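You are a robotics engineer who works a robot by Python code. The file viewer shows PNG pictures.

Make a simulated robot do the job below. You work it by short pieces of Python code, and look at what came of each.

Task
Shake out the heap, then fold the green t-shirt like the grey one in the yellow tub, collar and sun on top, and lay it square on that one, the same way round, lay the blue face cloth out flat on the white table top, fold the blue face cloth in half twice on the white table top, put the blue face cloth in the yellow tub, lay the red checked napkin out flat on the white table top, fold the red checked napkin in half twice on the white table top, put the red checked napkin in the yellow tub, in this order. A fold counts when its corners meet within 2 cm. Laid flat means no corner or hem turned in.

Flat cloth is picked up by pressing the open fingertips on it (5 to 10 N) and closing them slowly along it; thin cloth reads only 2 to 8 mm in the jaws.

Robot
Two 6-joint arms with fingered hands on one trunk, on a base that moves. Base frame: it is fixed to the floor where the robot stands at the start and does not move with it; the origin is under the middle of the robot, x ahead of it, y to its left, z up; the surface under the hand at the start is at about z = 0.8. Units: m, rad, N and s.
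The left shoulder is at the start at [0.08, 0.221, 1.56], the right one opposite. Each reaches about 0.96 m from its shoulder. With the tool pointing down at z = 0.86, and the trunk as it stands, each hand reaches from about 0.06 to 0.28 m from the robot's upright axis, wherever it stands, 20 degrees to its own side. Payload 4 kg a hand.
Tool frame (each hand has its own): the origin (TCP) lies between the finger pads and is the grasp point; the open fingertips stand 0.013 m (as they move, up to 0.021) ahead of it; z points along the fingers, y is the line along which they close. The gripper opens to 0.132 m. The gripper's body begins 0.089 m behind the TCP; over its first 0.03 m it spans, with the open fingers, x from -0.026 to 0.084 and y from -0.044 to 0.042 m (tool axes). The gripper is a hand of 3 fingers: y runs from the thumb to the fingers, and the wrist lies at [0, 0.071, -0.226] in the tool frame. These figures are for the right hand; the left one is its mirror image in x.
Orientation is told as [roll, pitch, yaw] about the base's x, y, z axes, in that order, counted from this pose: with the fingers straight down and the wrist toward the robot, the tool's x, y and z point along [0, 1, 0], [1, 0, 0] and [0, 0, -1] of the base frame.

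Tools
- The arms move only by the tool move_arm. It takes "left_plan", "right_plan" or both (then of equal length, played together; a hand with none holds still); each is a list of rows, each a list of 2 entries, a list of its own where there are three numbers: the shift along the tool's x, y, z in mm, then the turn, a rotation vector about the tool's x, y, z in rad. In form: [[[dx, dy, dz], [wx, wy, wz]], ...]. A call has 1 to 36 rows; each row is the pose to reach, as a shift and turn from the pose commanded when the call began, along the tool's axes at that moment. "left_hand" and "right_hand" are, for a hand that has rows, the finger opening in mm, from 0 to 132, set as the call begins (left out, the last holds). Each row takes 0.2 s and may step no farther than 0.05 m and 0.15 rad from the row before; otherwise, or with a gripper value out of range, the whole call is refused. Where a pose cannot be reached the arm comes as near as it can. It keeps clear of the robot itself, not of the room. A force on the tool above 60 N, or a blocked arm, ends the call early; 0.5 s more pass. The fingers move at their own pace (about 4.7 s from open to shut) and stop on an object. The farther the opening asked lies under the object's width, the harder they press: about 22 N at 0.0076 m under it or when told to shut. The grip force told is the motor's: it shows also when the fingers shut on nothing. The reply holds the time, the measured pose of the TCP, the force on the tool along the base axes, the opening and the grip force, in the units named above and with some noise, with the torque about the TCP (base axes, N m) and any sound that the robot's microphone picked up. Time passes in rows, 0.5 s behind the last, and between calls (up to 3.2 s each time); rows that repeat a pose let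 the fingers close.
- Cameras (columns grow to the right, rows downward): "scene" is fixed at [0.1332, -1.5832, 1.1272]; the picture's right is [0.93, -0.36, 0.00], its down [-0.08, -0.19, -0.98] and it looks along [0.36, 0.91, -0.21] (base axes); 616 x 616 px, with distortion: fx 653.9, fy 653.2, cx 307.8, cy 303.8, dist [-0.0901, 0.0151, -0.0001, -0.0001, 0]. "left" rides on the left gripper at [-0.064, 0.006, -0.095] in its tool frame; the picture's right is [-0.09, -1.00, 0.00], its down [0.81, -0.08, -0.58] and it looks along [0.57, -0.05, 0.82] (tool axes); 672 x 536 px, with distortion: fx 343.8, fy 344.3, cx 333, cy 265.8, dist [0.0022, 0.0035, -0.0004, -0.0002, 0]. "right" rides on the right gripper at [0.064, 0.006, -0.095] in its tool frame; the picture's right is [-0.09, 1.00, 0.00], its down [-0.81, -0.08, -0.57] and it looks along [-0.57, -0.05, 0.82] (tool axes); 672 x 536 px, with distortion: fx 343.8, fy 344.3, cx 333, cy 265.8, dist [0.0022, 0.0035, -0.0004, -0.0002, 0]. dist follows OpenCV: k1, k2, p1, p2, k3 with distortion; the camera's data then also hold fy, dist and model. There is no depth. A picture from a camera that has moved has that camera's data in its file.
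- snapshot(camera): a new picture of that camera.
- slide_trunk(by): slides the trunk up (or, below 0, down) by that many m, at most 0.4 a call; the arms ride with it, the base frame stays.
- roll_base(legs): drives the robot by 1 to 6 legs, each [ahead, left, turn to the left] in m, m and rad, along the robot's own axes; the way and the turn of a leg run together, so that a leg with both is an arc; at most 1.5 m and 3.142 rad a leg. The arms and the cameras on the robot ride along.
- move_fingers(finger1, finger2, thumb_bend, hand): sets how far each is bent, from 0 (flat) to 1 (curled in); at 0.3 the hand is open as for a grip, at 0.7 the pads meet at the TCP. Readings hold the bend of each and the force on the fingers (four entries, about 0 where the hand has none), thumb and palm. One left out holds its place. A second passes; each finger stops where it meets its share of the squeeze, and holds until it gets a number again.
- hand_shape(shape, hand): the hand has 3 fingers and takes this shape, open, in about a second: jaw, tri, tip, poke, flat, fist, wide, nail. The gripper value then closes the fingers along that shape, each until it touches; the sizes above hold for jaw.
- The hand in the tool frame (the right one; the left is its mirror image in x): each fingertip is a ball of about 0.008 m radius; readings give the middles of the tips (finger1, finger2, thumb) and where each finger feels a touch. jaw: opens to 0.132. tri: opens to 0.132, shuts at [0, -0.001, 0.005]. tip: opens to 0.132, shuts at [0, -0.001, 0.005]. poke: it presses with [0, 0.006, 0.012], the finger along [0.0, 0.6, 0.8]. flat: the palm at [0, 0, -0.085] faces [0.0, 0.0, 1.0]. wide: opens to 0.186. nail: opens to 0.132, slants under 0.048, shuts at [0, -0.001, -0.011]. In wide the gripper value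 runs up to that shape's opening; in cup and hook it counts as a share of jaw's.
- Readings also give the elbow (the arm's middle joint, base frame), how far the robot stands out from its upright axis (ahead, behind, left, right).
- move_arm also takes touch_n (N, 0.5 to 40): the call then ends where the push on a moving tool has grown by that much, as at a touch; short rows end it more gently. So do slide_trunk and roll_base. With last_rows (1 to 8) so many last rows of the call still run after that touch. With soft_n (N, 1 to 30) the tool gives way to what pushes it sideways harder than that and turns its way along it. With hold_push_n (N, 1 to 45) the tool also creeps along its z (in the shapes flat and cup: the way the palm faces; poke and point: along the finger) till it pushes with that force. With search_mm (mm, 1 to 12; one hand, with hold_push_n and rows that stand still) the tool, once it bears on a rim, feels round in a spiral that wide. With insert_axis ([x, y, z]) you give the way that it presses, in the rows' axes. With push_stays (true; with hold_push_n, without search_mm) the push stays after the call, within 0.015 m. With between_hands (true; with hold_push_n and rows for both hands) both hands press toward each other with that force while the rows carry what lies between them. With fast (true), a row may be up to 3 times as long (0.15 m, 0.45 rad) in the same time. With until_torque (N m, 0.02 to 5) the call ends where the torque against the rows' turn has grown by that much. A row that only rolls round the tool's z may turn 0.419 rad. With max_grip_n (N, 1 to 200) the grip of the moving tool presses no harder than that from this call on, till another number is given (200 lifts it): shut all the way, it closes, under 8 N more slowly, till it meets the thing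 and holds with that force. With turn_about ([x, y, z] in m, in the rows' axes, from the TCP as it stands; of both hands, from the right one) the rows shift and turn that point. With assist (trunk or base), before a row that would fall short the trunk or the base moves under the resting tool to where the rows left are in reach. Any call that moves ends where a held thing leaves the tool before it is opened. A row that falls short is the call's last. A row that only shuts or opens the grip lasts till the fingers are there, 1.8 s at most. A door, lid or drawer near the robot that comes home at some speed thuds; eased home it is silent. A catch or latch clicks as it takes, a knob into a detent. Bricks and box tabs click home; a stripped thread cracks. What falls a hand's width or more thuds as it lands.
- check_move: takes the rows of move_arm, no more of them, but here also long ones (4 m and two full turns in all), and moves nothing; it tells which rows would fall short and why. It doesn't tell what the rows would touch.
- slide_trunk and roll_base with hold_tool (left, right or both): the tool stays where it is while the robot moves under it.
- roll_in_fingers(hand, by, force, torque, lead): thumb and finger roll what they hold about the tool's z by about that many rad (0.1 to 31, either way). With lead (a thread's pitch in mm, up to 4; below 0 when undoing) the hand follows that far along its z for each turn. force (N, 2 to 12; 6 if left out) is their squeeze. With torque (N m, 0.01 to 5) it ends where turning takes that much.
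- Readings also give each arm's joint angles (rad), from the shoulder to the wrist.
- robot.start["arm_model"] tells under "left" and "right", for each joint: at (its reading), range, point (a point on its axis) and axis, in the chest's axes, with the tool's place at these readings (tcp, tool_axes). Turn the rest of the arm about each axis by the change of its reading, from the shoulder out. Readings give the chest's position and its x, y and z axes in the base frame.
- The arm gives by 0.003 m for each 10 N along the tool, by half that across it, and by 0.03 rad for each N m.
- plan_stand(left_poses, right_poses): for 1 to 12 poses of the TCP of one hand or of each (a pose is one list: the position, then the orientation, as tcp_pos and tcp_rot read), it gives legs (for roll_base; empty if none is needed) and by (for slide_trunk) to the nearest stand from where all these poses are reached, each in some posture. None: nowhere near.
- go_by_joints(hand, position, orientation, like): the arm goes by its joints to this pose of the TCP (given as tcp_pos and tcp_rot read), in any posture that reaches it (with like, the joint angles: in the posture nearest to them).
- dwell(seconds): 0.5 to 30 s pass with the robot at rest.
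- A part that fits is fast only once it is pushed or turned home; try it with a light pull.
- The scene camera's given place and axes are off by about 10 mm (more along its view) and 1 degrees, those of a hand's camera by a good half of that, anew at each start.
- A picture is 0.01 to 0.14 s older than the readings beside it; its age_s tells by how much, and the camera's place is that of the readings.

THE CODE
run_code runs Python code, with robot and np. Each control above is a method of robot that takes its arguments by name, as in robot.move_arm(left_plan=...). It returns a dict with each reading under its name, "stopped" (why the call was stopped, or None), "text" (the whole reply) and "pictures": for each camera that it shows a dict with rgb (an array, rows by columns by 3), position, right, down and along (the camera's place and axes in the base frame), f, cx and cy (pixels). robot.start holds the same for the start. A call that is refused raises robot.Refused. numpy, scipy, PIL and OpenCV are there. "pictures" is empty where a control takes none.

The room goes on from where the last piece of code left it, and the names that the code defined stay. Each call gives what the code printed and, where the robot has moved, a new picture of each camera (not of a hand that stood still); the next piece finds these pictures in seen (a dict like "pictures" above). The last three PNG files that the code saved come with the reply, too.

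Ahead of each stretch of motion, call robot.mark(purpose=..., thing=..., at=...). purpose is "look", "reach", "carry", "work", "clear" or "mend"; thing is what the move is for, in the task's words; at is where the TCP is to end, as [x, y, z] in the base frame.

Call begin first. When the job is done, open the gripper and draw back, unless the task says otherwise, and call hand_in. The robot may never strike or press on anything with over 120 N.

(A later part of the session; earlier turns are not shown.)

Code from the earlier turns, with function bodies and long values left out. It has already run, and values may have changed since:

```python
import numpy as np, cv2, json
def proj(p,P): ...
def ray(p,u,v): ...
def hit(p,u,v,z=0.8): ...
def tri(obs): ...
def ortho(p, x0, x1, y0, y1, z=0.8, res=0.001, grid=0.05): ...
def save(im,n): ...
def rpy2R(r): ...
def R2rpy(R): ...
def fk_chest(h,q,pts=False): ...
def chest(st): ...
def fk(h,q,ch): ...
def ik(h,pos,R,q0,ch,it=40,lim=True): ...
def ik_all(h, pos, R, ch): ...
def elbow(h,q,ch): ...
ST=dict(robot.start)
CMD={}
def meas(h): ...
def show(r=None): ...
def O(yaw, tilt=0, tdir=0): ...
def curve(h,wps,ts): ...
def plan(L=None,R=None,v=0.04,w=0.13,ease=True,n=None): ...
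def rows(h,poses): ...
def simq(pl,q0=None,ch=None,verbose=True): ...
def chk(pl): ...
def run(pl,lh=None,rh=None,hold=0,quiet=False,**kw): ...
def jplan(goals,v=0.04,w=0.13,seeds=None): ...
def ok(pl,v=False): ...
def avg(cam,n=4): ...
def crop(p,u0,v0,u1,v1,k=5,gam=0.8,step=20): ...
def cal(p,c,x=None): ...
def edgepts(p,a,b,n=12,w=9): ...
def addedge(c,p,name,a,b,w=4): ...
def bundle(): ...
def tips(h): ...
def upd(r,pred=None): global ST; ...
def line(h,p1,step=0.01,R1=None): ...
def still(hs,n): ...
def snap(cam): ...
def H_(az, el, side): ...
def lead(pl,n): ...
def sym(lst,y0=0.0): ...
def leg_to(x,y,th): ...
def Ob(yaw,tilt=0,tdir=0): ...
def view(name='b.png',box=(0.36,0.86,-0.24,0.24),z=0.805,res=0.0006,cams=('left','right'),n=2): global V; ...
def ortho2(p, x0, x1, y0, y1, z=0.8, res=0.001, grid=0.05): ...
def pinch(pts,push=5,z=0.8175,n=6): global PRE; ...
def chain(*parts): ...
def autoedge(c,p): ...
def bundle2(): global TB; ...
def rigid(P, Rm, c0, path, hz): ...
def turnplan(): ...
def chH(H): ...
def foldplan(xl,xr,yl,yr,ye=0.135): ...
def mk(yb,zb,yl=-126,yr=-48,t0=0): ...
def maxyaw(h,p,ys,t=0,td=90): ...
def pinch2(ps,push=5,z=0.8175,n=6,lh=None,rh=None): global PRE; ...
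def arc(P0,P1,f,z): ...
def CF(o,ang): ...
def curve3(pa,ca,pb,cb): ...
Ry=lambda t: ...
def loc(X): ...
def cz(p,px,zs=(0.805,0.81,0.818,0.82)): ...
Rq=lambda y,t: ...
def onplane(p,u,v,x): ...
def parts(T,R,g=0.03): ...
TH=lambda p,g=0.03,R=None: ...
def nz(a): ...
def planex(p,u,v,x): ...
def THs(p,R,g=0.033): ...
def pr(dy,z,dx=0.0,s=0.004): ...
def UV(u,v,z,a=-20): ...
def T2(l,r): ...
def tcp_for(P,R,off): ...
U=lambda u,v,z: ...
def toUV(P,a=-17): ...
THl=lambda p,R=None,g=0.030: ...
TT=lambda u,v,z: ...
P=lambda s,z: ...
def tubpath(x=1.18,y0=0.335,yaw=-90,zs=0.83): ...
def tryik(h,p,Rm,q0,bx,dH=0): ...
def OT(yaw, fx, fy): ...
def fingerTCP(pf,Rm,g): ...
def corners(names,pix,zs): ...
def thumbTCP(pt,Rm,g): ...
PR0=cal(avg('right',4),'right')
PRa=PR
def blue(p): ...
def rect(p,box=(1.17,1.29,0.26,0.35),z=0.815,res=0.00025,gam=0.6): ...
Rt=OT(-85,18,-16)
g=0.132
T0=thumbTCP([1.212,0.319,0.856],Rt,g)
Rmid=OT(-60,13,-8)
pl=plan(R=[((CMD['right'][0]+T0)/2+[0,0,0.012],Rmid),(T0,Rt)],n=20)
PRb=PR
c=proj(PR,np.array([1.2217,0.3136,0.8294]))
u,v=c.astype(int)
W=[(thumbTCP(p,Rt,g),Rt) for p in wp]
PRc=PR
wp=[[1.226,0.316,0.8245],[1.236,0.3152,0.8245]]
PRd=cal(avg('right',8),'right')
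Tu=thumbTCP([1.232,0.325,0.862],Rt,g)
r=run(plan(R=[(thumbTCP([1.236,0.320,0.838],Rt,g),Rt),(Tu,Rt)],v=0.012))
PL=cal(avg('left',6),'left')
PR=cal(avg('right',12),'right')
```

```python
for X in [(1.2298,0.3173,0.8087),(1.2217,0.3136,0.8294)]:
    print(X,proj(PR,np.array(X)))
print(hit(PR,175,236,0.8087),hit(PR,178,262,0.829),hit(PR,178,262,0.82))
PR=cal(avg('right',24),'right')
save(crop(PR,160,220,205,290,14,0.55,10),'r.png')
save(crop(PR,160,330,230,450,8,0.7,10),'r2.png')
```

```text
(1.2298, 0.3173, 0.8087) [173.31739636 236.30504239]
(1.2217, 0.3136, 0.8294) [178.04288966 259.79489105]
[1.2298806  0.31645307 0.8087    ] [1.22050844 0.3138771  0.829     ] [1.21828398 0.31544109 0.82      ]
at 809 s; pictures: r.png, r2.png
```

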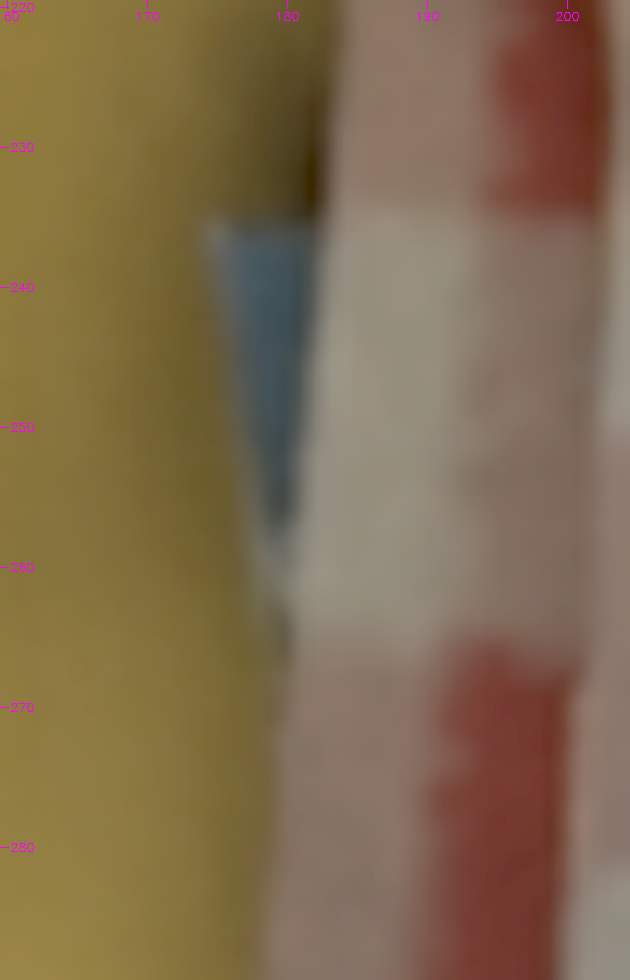

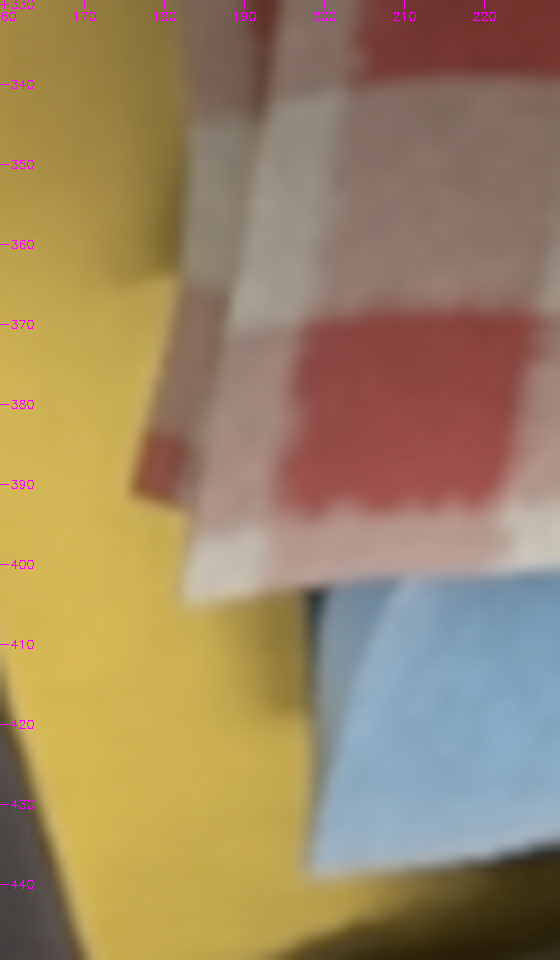

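```python
save(crop(PRb,370,70,490,190,8,0.55,10),'a.png')
save(crop(PRc,140,60,230,200,7,0.6,10),'b.png')
save(crop(PR,165,110,255,250,7,0.6,10),'c.png')
```

```text
at 809 s; pictures: a.png, b.png, c.png
```

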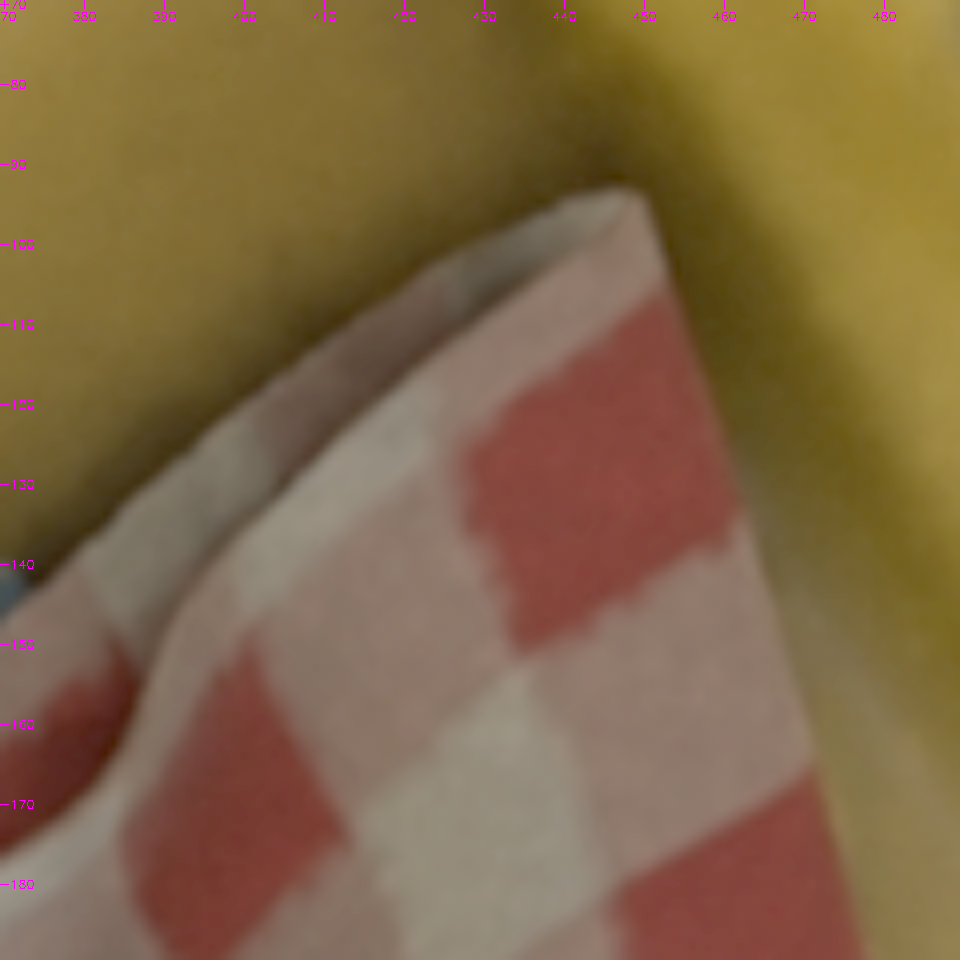

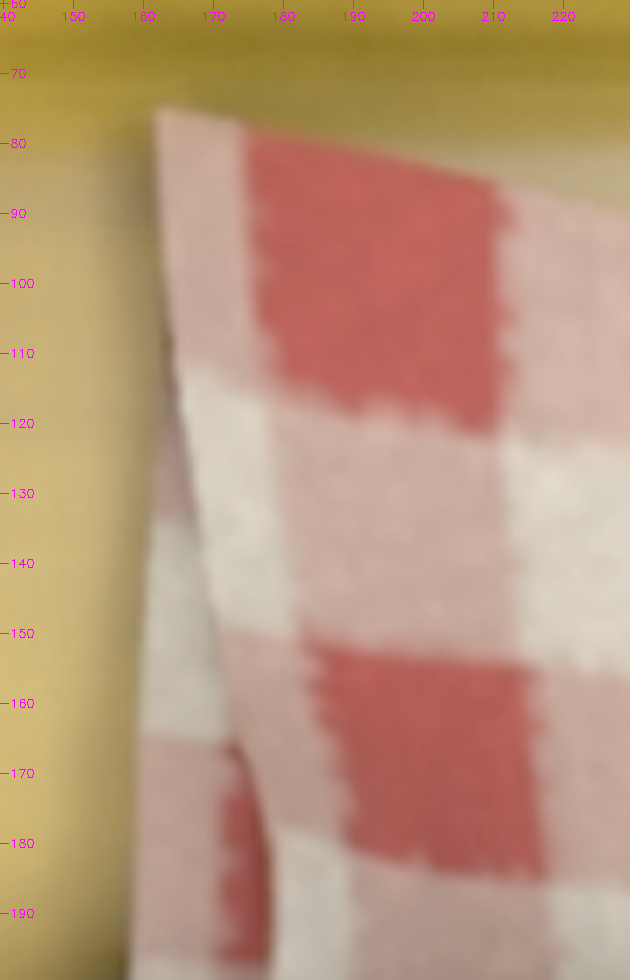

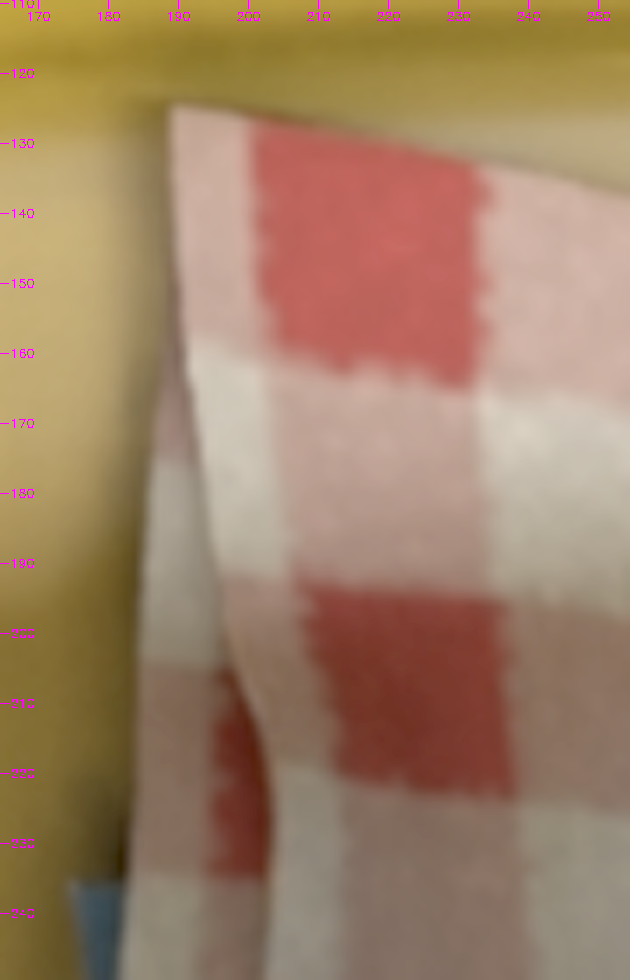

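```python
for n,a,b in [('end',(449.5,93.5),(161.5,75)),('L3a',(401,122.5),(161.5,134)),('L3b',(379,141),(159.5,165)),('L4red',(434,152),(213,122)),('L4red2',(400,150),(182,151))]:
    X,e=tri([(PRb,*a),(PRc,*b)]);print(n,X.round(4),np.round(np.linalg.norm(e),1))
save(np.vstack([rect(p,box=(1.09,1.31,0.14,0.35),z=0.83,res=0.0003,gam=0.7)[:700,:730] for p in (PR,)]),'a.png')
save(rect(PRb,box=(1.09,1.31,0.14,0.35),z=0.83,res=0.0003,gam=0.6),'b.png')
print(robot.start.keys())
```

```text
end [1.2826 0.3004 0.8242] 1.3
L3a [1.2594 0.3048 0.8228] 0.4
L3b [1.2463 0.307  0.8288] 0.3
L4red [1.2641 0.2825 0.822 ] 0.8
L4red2 [1.2516 0.297  0.8282] 0.3
dict_keys(['stopped', 'text', 't', 'left_tcp_pos', 'left_tcp_rot', 'left_ft_force', 'left_torque', 'left_finger_gap', 'left_finger_force', 'left_shape', 'left_bend', 'left_finger forces', 'left_fingertips', 'left_joint angles', 'left_elbow', 'right_tcp_pos', 'right_tcp_rot', 'right_ft_force', 'right_torque', 'right_finger_gap', 'right_finger_force', 'right_shape', 'right_bend', 'right_finger forces', 'right_fingertips', 'right_joint angles', 'right_elbow', 'trunk travel left (down, up)', 'robot x, y, heading', 'stands out', 'chest position', 'chest axes', 'pictures', 'arm_model'])
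at 809 s; pictures: a.png, b.png
```

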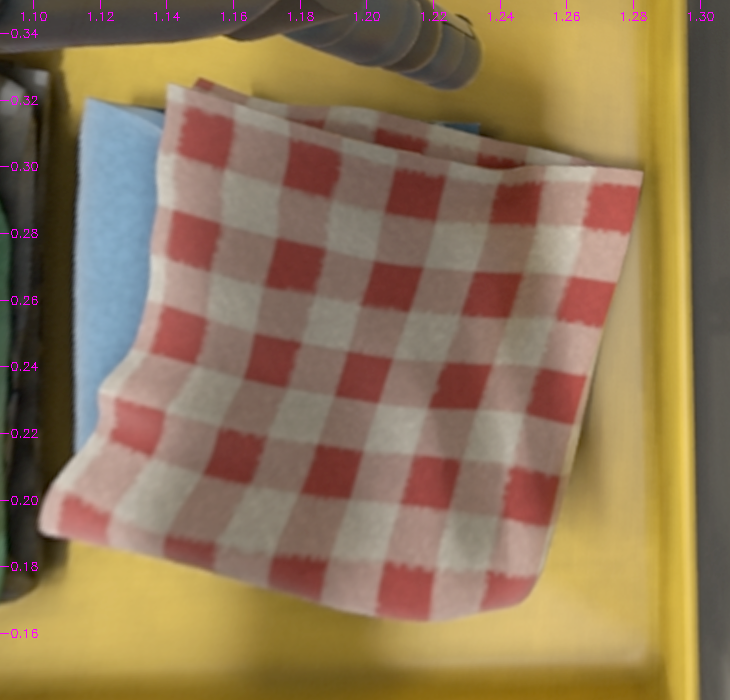

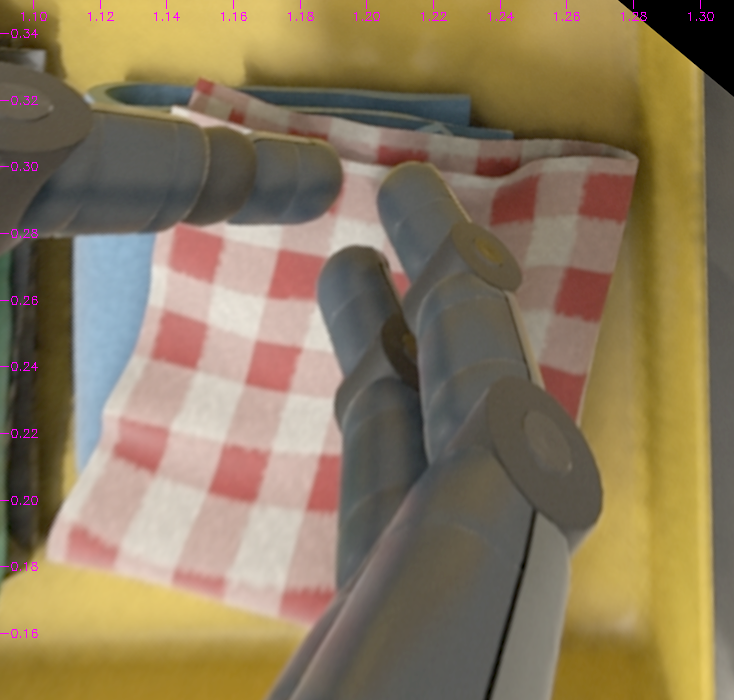

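```python
Rs=OT(-90,2,11); g=0.132
pa=fingerTCP([1.195,0.180,0.862],Rs,g); pb=fingerTCP([1.195,0.180,0.821],Rs,g); pe=fingerTCP([1.193,0.152,0.820],Rs,g)
print(parts(pb,Rs,g)); print(parts(pe,Rs,g))
mid=(CMD['right'][0]+pa)/2+[0,0,0.008]
pl=plan(R=[(mid,OT(-87,10,-2)),(pa,Rs),(pb,Rs)],v=0.014,w=0.11)
print(mid,pa)
for T,R_ in pl['right']:
    q=parts(T,R_,g); print(q['thumb'],q['f1'],q['f2'],q['cam'])
print(ok(pl,True))
```

```text
{'thumb': array([1.194, 0.326, 0.85 ]), 'f1': array([1.207, 0.18 , 0.821]), 'f2': array([1.183, 0.18 , 0.821]), 'tknuck': array([1.193, 0.33 , 0.904]), 'cam': array([1.275, 0.226, 0.94 ]), 'wrist': array([1.187, 0.139, 1.048])}
{'thumb': array([1.192, 0.298, 0.849]), 'f1': array([1.205, 0.152, 0.82 ]), 'f2': array([1.181, 0.152, 0.82 ]), 'tknuck': array([1.191, 0.302, 0.903]), 'cam': array([1.273, 0.198, 0.939]), 'wrist': array([1.185, 0.111, 1.047])}
[1.2141897  0.25309335 0.89221105] [1.1945794 0.2516867 0.8810221]
[1.229 0.326 0.866] [1.247 0.183 0.907] [1.224 0.18  0.901] [1.283 0.282 1.006]
[1.223 0.327 0.873] [1.242 0.182 0.903] [1.219 0.179 0.898] [1.282 0.273 1.008]
[1.215 0.328 0.881] [1.235 0.18  0.897] [1.211 0.179 0.892] [1.281 0.261 1.007]
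[1.208 0.328 0.888] [1.226 0.179 0.889] [1.202 0.178 0.885] [1.279 0.25  1.003]
[1.199 0.327 0.891] [1.215 0.179 0.878] [1.191 0.179 0.875] [1.275 0.239 0.995]
[1.194 0.326 0.891] [1.207 0.18  0.864] [1.183 0.18  0.863] [1.274 0.228 0.983]
[1.194 0.326 0.88 ] [1.207 0.18  0.851] [1.183 0.18  0.85 ] [1.275 0.226 0.969]
[1.194 0.326 0.867] [1.207 0.18  0.838] [1.183 0.18  0.837] [1.275 0.226 0.956]
[1.194 0.326 0.856] [1.207 0.18  0.827] [1.183 0.18  0.826] [1.275 0.226 0.945]
[1.194 0.326 0.85 ] [1.207 0.18  0.821] [1.183 0.18  0.821] [1.275 0.226 0.94 ]
right 10 rows err 0.0001 0.000 elbow z 1.12 jump 0.12 qmin [ 0.21  0.31  0.    0.89 -0.12 -1.02  2.65] qmax [ 0.29  0.62  0.    1.29  0.34 -0.63  2.79]
True
at 809 s; pictures: scene
```

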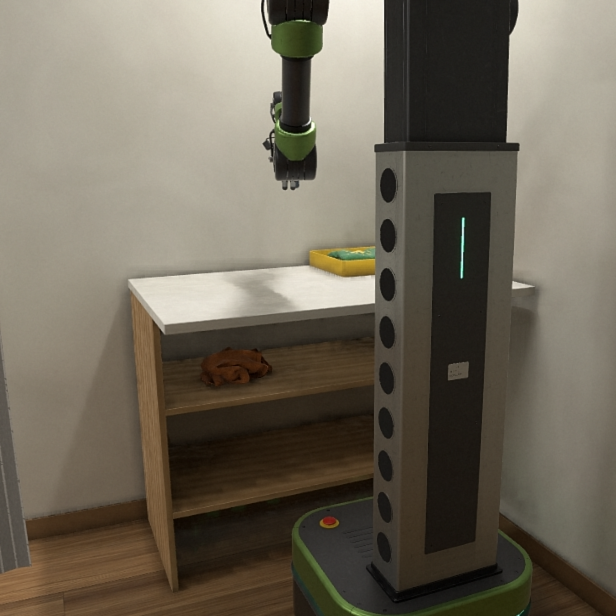

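```python
save(crop(PR,350,150,470,420,4,0.7,20),'a.png')
save(crop(PL,395,335,465,420,11,0.7,10),'b.png')
save(crop(PRb,280,320,450,430,6,0.7,10),'c.png')
```

```text
at 809 s; pictures: a.png, b.png, c.png
```

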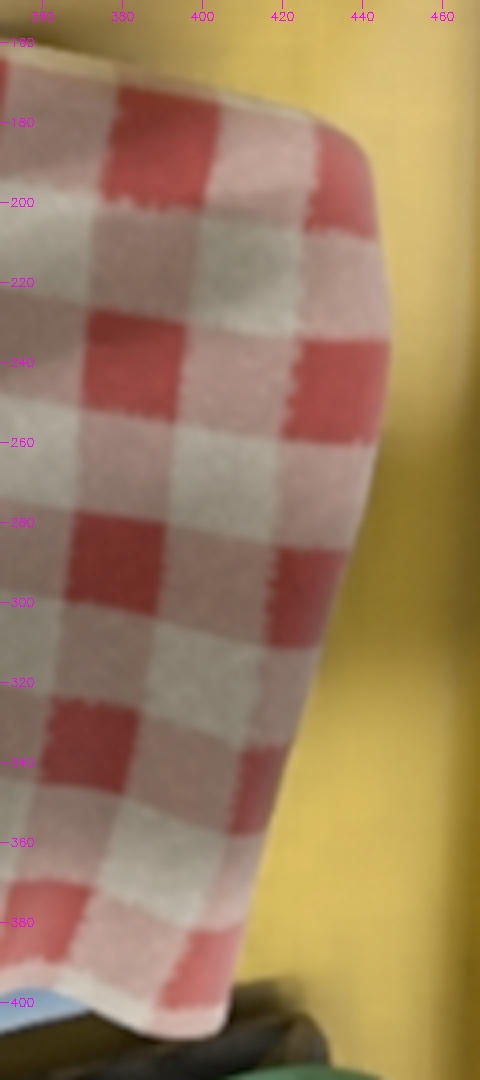

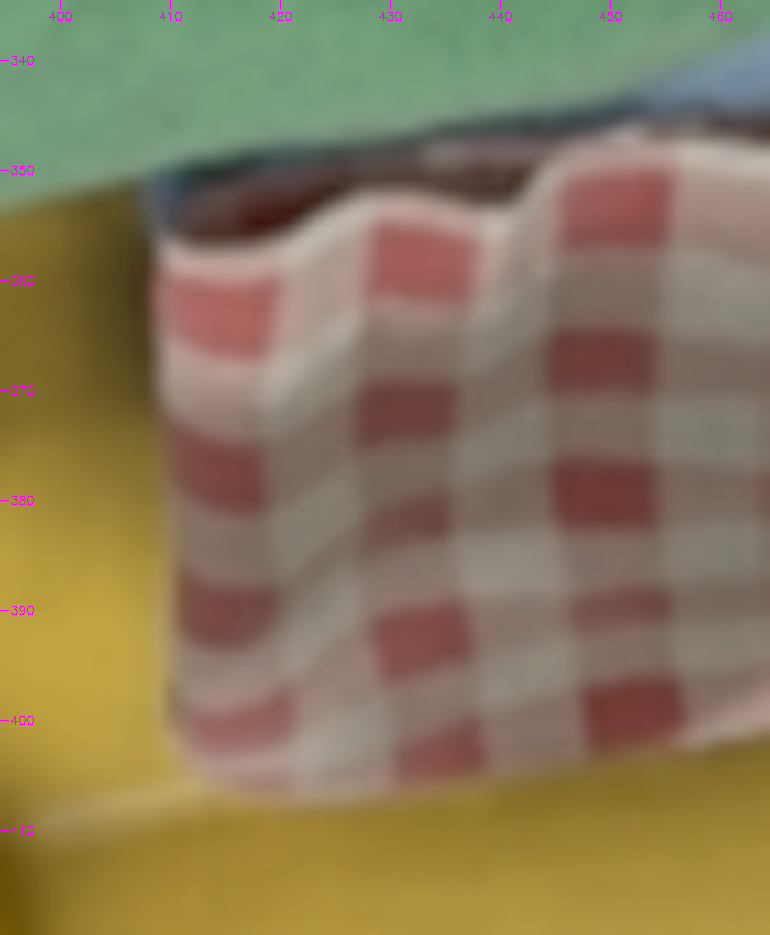

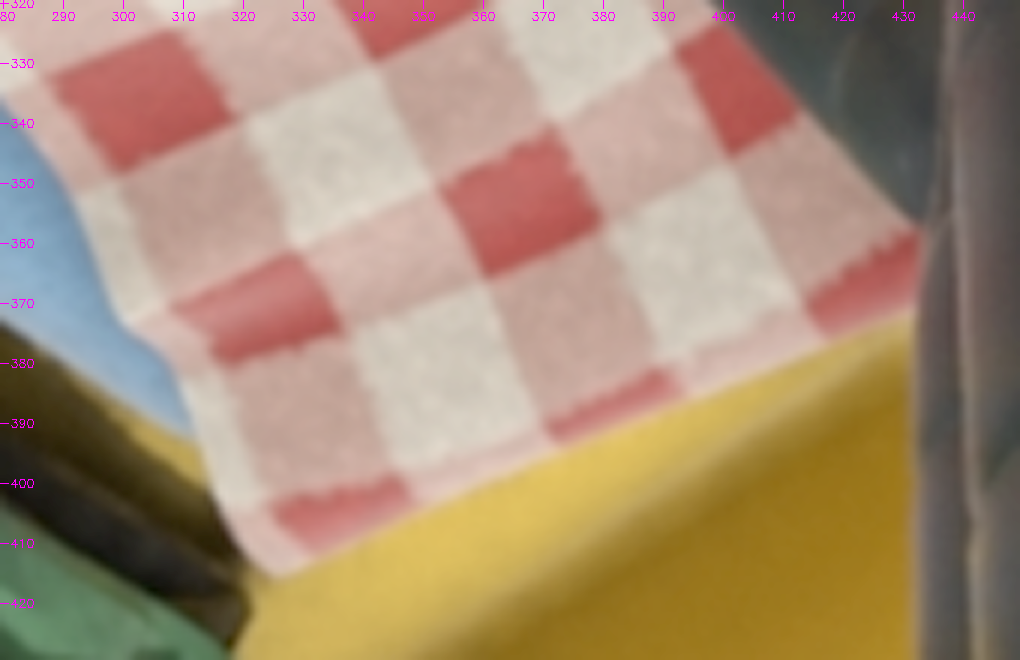

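```python
pts=[('c1',(389,401),(419.8,359.5),(324.5,404)),('c1b',(397,382),(419,367),(346.5,399)),('c2',(406,357.5),(418.5,374),(370,390)),('c2b',(410,336),(418.5,381),(391,380.5)),('c3',(416.5,310),(419,388.5),(413.5,370)),('c3b',(419,286),(419,393.5),None),('c4',(419.5,259),(421,398),None)]
for n,a,b,c in pts:
    o=[(PR,*a),(PL,*b)]+([(PRb,*c)] if c else [])
    X,e=tri(o);print(n,X.round(4),np.round(np.linalg.norm(e),1))
for u,v in [(408.7,360),(409.5,375),(410.3,390),(409.8,400)]:
    print([hit(PL,u,v,z).round(3).tolist() for z in (0.825,0.835,0.845)])
print('facecloth near edge',[hit(PL,407.5,351,z).round(3).tolist() for z in (0.81,0.82)])
```

```text
c1 [1.1233 0.208  0.8448] 1.4
c1b [1.1367 0.2032 0.8464] 2.3
c2 [1.152  0.1982 0.8463] 1.4
c2b [1.1661 0.1953 0.8468] 2.2
c3 [1.1818 0.1922 0.8475] 1.6
c3b [1.1954 0.1895 0.8462] 2.8
c4 [1.2105 0.189  0.8444] 2.0
[[1.143, 0.19, 0.825], [1.131, 0.192, 0.835], [1.118, 0.193, 0.845]]
[[1.177, 0.182, 0.825], [1.164, 0.184, 0.835], [1.15, 0.186, 0.845]]
[[1.214, 0.174, 0.825], [1.2, 0.176, 0.835], [1.185, 0.178, 0.845]]
[[1.24, 0.167, 0.825], [1.225, 0.169, 0.835], [1.209, 0.171, 0.845]]
facecloth near edge [[1.141, 0.192, 0.81], [1.129, 0.193, 0.82]]
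at 809 s; pictures: none, as the robot has not moved
```

```python
save(rect(PR0,box=(1.09,1.27,0.26,0.35),z=0.825,res=0.00015,gam=0.55),'a.png')
save(rect(PRb,box=(1.09,1.27,0.26,0.35),z=0.825,res=0.00015,gam=0.5),'b.png')
save(rect(PRa,box=(1.09,1.27,0.26,0.35),z=0.825,res=0.00015,gam=0.6),'c.png')
print(PR0['position'],PR0['along'])
```

```text
[1.23207533 0.2877476  0.94988935] [-0.51538911 -0.02200097 -0.85672122]
at 809 s; pictures: a.png, b.png, c.png
```

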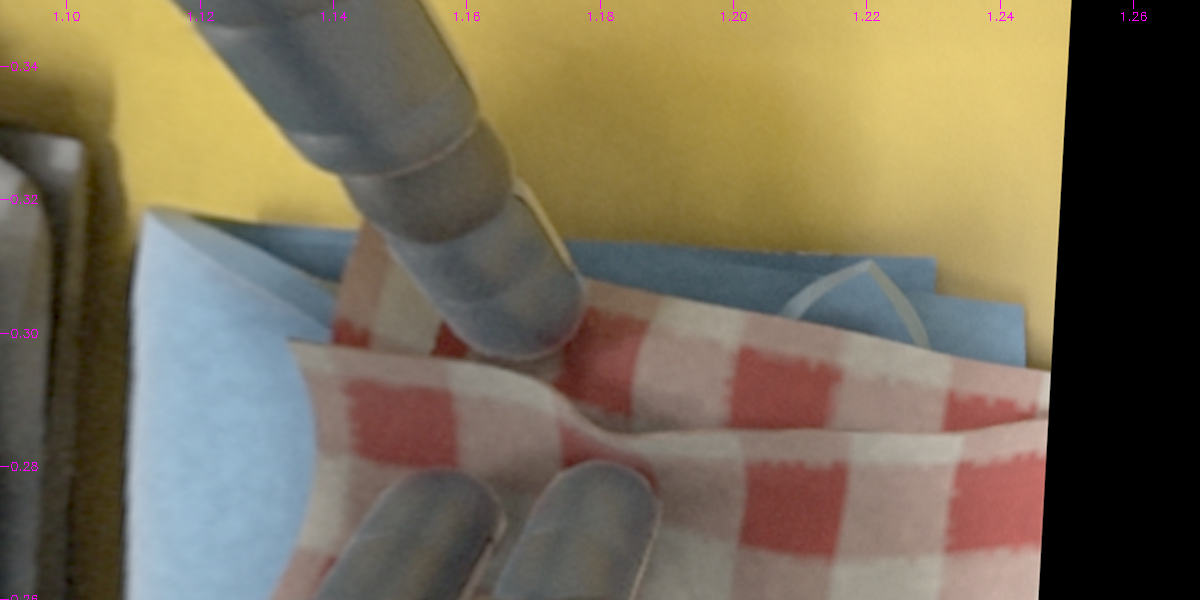

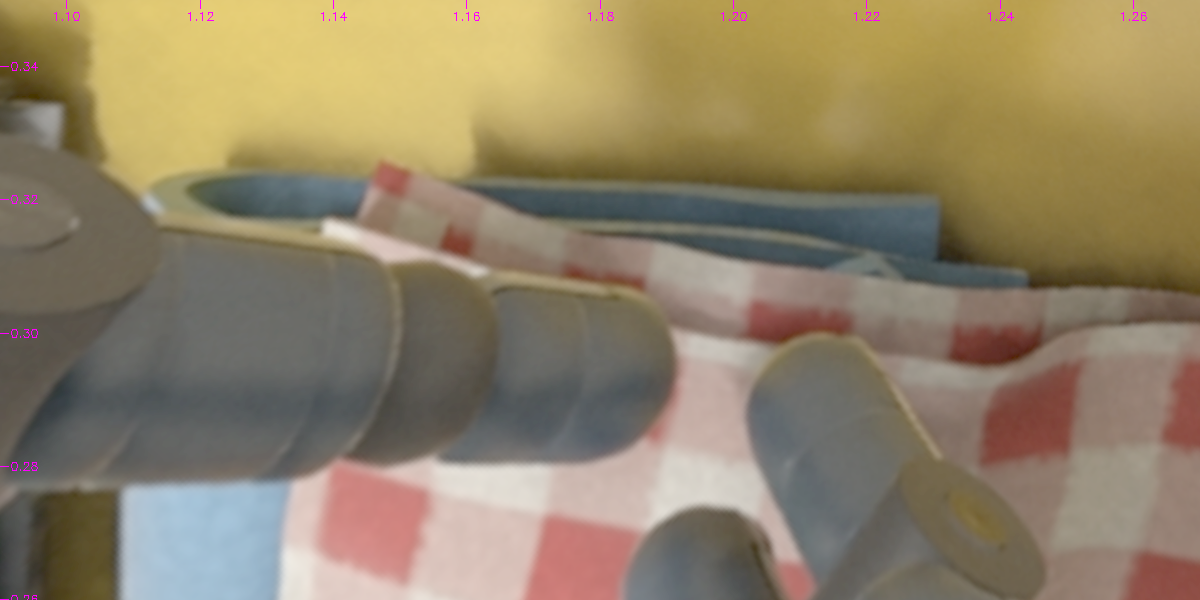

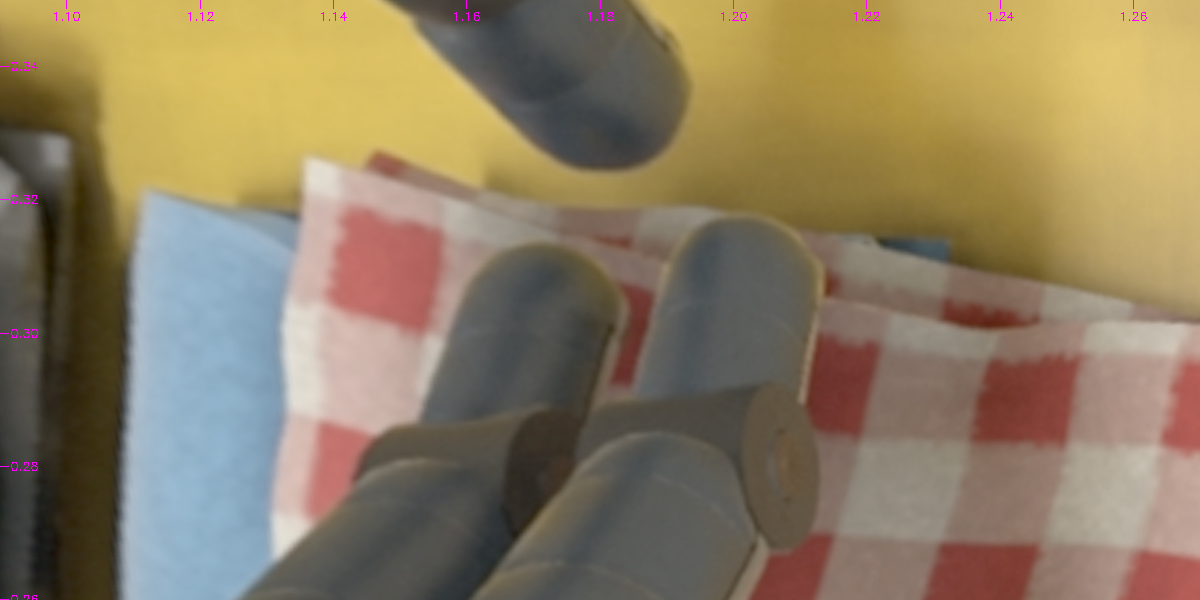

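```python
Rs=OT(-97,2,11); g=0.132
F=lambda p:(fingerTCP(p,Rs,g),Rs)
pa=F([1.172,0.160,0.866]); pb=F([1.172,0.163,0.840]); pc_=F([1.173,0.172,0.837]); pd_=F([1.175,0.186,0.835])
print(parts(pb[0],Rs,g)); print(parts(pd_[0],Rs,g))
mid=(CMD['right'][0]+pa[0])/2+[0,0,0.008]
pl=plan(R=[(mid,OT(-91,10,-2)),pa,pb],v=0.018,w=0.11)
for T,R_ in pl['right']:
    q=parts(T,R_,g); print(q['thumb'],q['f1'],q['f2'],q['cam'])
if ok(pl,True):
    robot.mark(purpose="mend",thing="red checked napkin",at=[float(x) for x in pd_[0]])
    r=run(pl)
    N0L=cal(avg('left',6),'left'); N0=cal(avg('right',6),'right')
    r=run(plan(R=[pc_,pd_],v=0.005))
    PL=cal(avg('left',6),'left'); PR=cal(avg('right',6),'right')
    bx=(1.09,1.30,0.15,0.36)
    save(np.hstack([rect(p,box=bx,z=0.835,res=0.0003,gam=0.7) for p in (N0,PR)]),'a.png')
    save(np.hstack([crop(p,395,310,535,420,5,0.7) for p in (N0L,PL)]),'b.png')
```

```text
{'thumb': array([1.19 , 0.308, 0.87 ]), 'f1': array([1.184, 0.162, 0.84 ]), 'f2': array([1.16 , 0.164, 0.84 ]), 'tknuck': array([1.189, 0.312, 0.924]), 'cam': array([1.26 , 0.199, 0.957]), 'wrist': array([1.164, 0.122, 1.067])}
{'thumb': array([1.193, 0.331, 0.865]), 'f1': array([1.187, 0.185, 0.835]), 'f2': array([1.163, 0.187, 0.835]), 'tknuck': array([1.192, 0.335, 0.919]), 'cam': array([1.263, 0.222, 0.952]), 'wrist': array([1.167, 0.145, 1.062])}
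[1.229 0.324 0.866] [1.246 0.182 0.908] [1.223 0.179 0.901] [1.282 0.281 1.006]
[1.223 0.323 0.874] [1.238 0.177 0.905] [1.215 0.176 0.899] [1.28  0.268 1.009]
[1.215 0.32  0.882] [1.227 0.172 0.899] [1.204 0.172 0.894] [1.276 0.252 1.009]
[1.208 0.317 0.889] [1.216 0.168 0.893] [1.192 0.168 0.889] [1.272 0.236 1.007]
[1.198 0.312 0.893] [1.202 0.163 0.884] [1.178 0.164 0.881] [1.265 0.22  1.001]
[1.19  0.307 0.896] [1.188 0.159 0.874] [1.165 0.161 0.872] [1.26  0.204 0.991]
[1.19  0.305 0.89 ] [1.184 0.159 0.86 ] [1.16  0.162 0.86 ] [1.26  0.196 0.977]
[1.19  0.307 0.876] [1.184 0.16  0.847] [1.16  0.163 0.847] [1.26  0.198 0.964]
[1.19  0.308 0.87 ] [1.184 0.162 0.84 ] [1.16  0.164 0.84 ] [1.26  0.199 0.957]
right 9 rows err 0.0002 0.000 elbow z 1.11 jump 0.13 qmin [ 0.21  0.24  0.    0.89 -0.12 -1.03  2.8 ] qmax [ 0.25  0.61  0.    1.39  0.15 -0.68  2.94]
t 810.8 stopped: None base [0.8205, -0.4089, 1.567] H 1.4609
  left [0.7835, 0.2203, 1.0699] [-1.000e-01  3.000e-01 -1.182e+02] F [0.1, 0.1, 0.7] gap 0.1312 gf 0.0 [0.0, 0.0, 0.0, 0.0, 0.1, 0.0] q [-0.29  0.46  0.    1.69  0.13 -1.46  2.97]
  right [1.1806, 0.2332, 0.8599] [  0.6  11.  -97. ] F [0.2, -1.2, 0.8] gap 0.1314 gf 0.2 [0.1, 0.1, 0.0, 0.1, 0.0, 0.0] q [ 0.26  0.24  0.    1.34  0.15 -0.69  2.93]
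t 812.6 stopped: None base [0.8205, -0.4089, 1.567] H 1.4609
  left [0.7835, 0.2201, 1.0699] [-1.000e-01  2.000e-01 -1.182e+02] F [0.4, 0.4, 0.5] gap 0.1312 gf 0.0 [0.1, 0.0, 0.0, 0.0, 0.0, 0.0] q [-0.29  0.46  0.    1.69  0.13 -1.46  2.97]
  right [1.1837, 0.2575, 0.8539] [  0.7  11.5 -97. ] F [-0.2, -1.3, 0.3] gap 0.1314 gf 0.2 [0.0, 0.0, 0.1, 0.0, 0.1, 0.1] q [ 0.25  0.3   0.    1.22  0.15 -0.64  2.93]
at 813 s; pictures: scene, right, a.png, b.png
```

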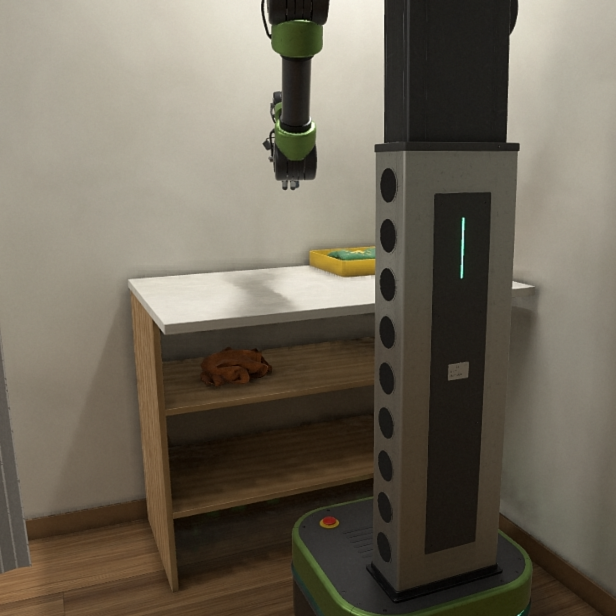

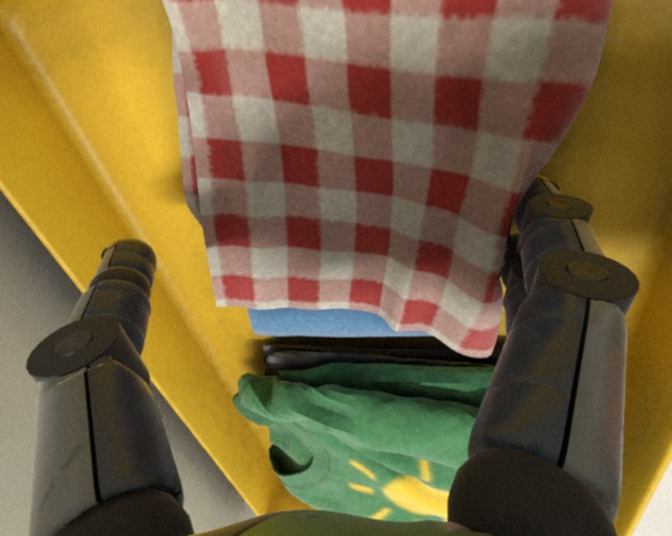

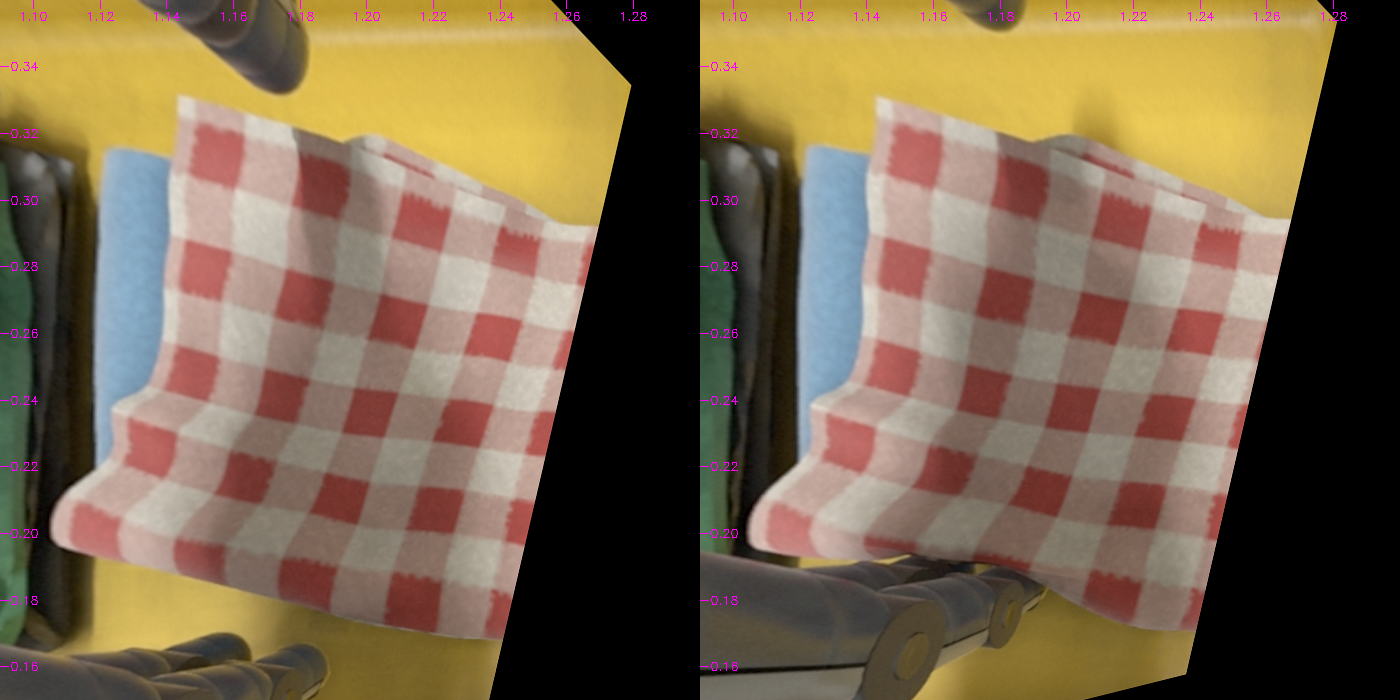

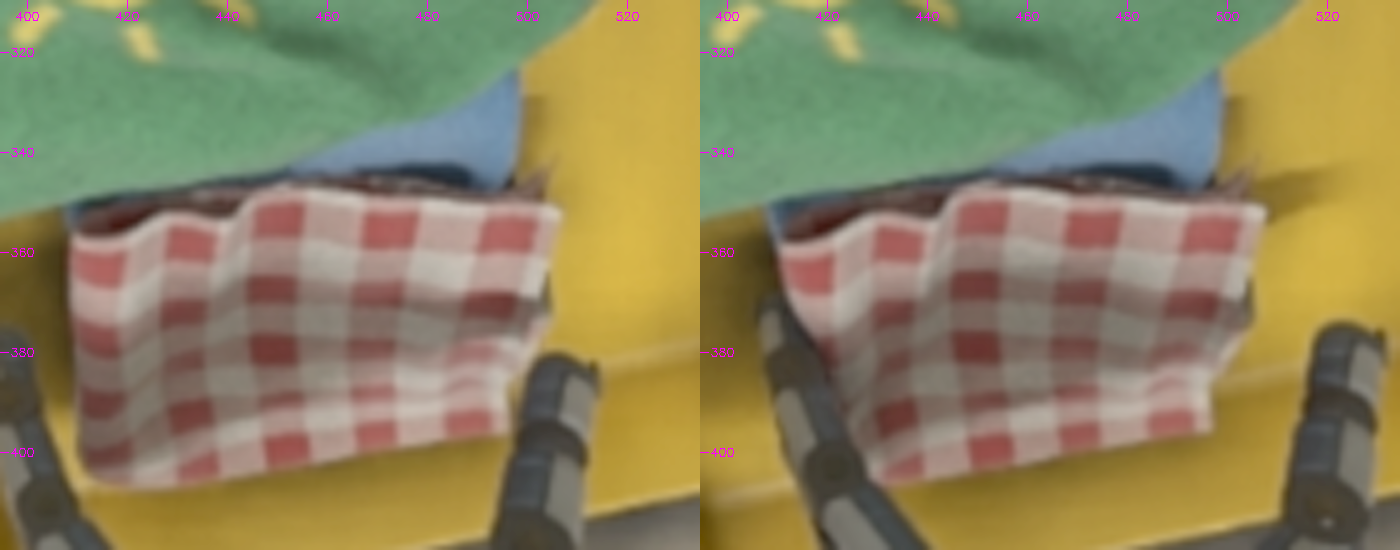

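```python
print(ST.get('trunk travel left (down, up)'))
print(ok(plan(L=[(CMD['left'][0]+[0,0,0.09],None)]),True))
Rq=OT(-58,8,-8)
pb1=F([1.173,0.168,0.840]); pb2=F([1.175,0.170,0.875])
Th=np.array([1.195,0.285,0.925])
pl=plan(R=[pb1,pb2,(Th,OT(-60,8,2))],v=0.018,w=0.11)
for T,R_ in pl['right']:
    q=parts(T,R_,g); print(q['thumb'],q['f1'],q['f2'],q['cam'])
print(ok(pl,True))
```

```text
[-0.713, 0.127]
left 4 rows err 0.0002 0.000 elbow z 1.15 jump 0.07 qmin [-0.29  0.49  0.    1.69  0.13 -1.66  2.97] qmax [-0.29  0.59  0.    1.75  0.13 -1.48  3.  ]
True
[1.192 0.324 0.865] [1.186 0.178 0.835] [1.162 0.181 0.835] [1.262 0.215 0.952]
[1.191 0.313 0.871] [1.185 0.167 0.841] [1.161 0.169 0.841] [1.261 0.204 0.958]
[1.191 0.314 0.889] [1.186 0.167 0.859] [1.162 0.17  0.859] [1.262 0.205 0.976]
[1.192 0.315 0.905] [1.188 0.169 0.876] [1.164 0.171 0.876] [1.263 0.207 0.993]
[1.186 0.319 0.911] [1.197 0.172 0.887] [1.173 0.172 0.886] [1.264 0.221 1.004]
[1.18  0.323 0.916] [1.206 0.177 0.897] [1.182 0.175 0.895] [1.265 0.237 1.014]
[1.174 0.329 0.919] [1.215 0.185 0.906] [1.192 0.181 0.903] [1.264 0.254 1.022]
[1.168 0.335 0.92 ] [1.224 0.196 0.913] [1.201 0.189 0.911] [1.263 0.273 1.029]
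[1.163 0.341 0.92 ] [1.233 0.209 0.919] [1.211 0.2   0.916] [1.26  0.293 1.033]
[1.16  0.347 0.919] [1.239 0.221 0.923] [1.218 0.21  0.92 ] [1.258 0.31  1.035]
[1.158 0.35  0.918] [1.243 0.227 0.925] [1.222 0.215 0.921] [1.256 0.318 1.036]
right 11 rows err 0.0000 0.000 elbow z 1.11 jump 0.14 qmin [ 0.25  0.26  0.    1.11  0.14 -1.12  2.22] qmax [ 0.27  0.54  0.    1.4   0.41 -0.64  2.94]
True
at 813 s; pictures: scene
```

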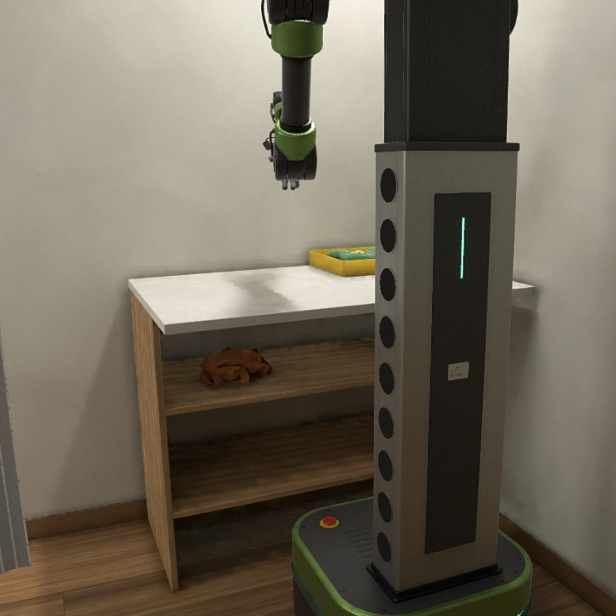

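```python
Th=np.array([1.195,0.290,0.905])
pl=plan(R=[pb1,pb2,(Th,OT(-60,8,0))],v=0.02,w=0.11)
robot.mark(purpose="mend",thing="blue face cloth",at=[1.195,0.32,0.835])
r=run(pl)
r=robot.slide_trunk(by=-0.08,hold_tool='both'); upd(r); show()
r=robot.move_fingers(finger1=0.05,finger2=0.05,thumb_bend=0.68,hand='right'); upd(r); show()
print(r['right_fingertips'],r['right_bend'])
PL=cal(avg('left',6),'left'); PR=cal(avg('right',8),'right')
save(rect(PR,box=(1.09,1.30,0.15,0.36),z=0.835,res=0.0003,gam=0.7),'a.png')
save(PR['rgb'],'b.png')
```

```text
t 815.4 stopped: None base [0.8205, -0.4089, 1.567] H 1.4609
  left [0.7836, 0.2199, 1.07] [-1.000e-01  3.000e-01 -1.182e+02] F [0.1, 0.3, 0.5] gap 0.1312 gf 0.0 [0.0, 0.0, 0.1, 0.0, 0.0, 0.0] q [-0.29  0.46  0.    1.7   0.13 -1.46  2.97]
  right [1.1949, 0.2904, 0.9048] [  6.9  -4.1 -59.9] F [-0.4, -1.1, 1.3] gap 0.1314 gf 0.0 [0.0, 0.1, 0.1, 0.0, 0.0, 0.0] q [ 0.27  0.58  0.    1.01  0.41 -1.09  2.2 ]
t 817.1 stopped: None base [0.8205, -0.4089, 1.567] H 1.3823
  left [0.7839, 0.2205, 1.0706] [-1.000e-01  3.000e-01 -1.182e+02] F [0.4, 0.2, -0.2] gap 0.1312 gf 0.0 [0.1, 0.0, 0.1, 0.1, 0.0, 0.0] q [-0.29  0.57  0.    1.77  0.13 -1.64  3.  ]
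  right [1.1954, 0.2904, 0.9059] [  6.9  -4.1 -60.1] F [0.0, -1.1, 1.3] gap 0.1314 gf 0.0 [0.1, 0.0, 0.0, 0.0, 0.1, 0.1] q [ 0.27  0.58  0.    1.24  0.38 -1.3   2.3 ]
t 818.4 stopped: None base [0.8205, -0.4089, 1.567] H 1.3824
  left [0.7839, 0.2203, 1.0699] [-1.000e-01  2.000e-01 -1.182e+02] F [0.2, 0.2, -0.3] gap 0.1312 gf 0.1 [0.0, 0.0, 0.0, 0.0, 0.0, 0.1] q [-0.29  0.57  0.    1.77  0.13 -1.64  3.  ]
  right [1.1953, 0.2904, 0.9055] [  6.9  -4.1 -60.1] F [-0.6, -1.0, 0.9] gap 0.0986 gf 0.0 [0.1, 0.1, 0.0, 0.0, 0.0, 0.0] q [ 0.27  0.58  0.    1.23  0.38 -1.3   2.3 ]
[[0.011, 0.0996, -0.0089], [-0.0119, 0.0995, -0.009], [0.0005, -0.012, 0.0041]] [0.05, 0.05, 0.68]
at 818 s; pictures: scene, right, a.png, b.png
```

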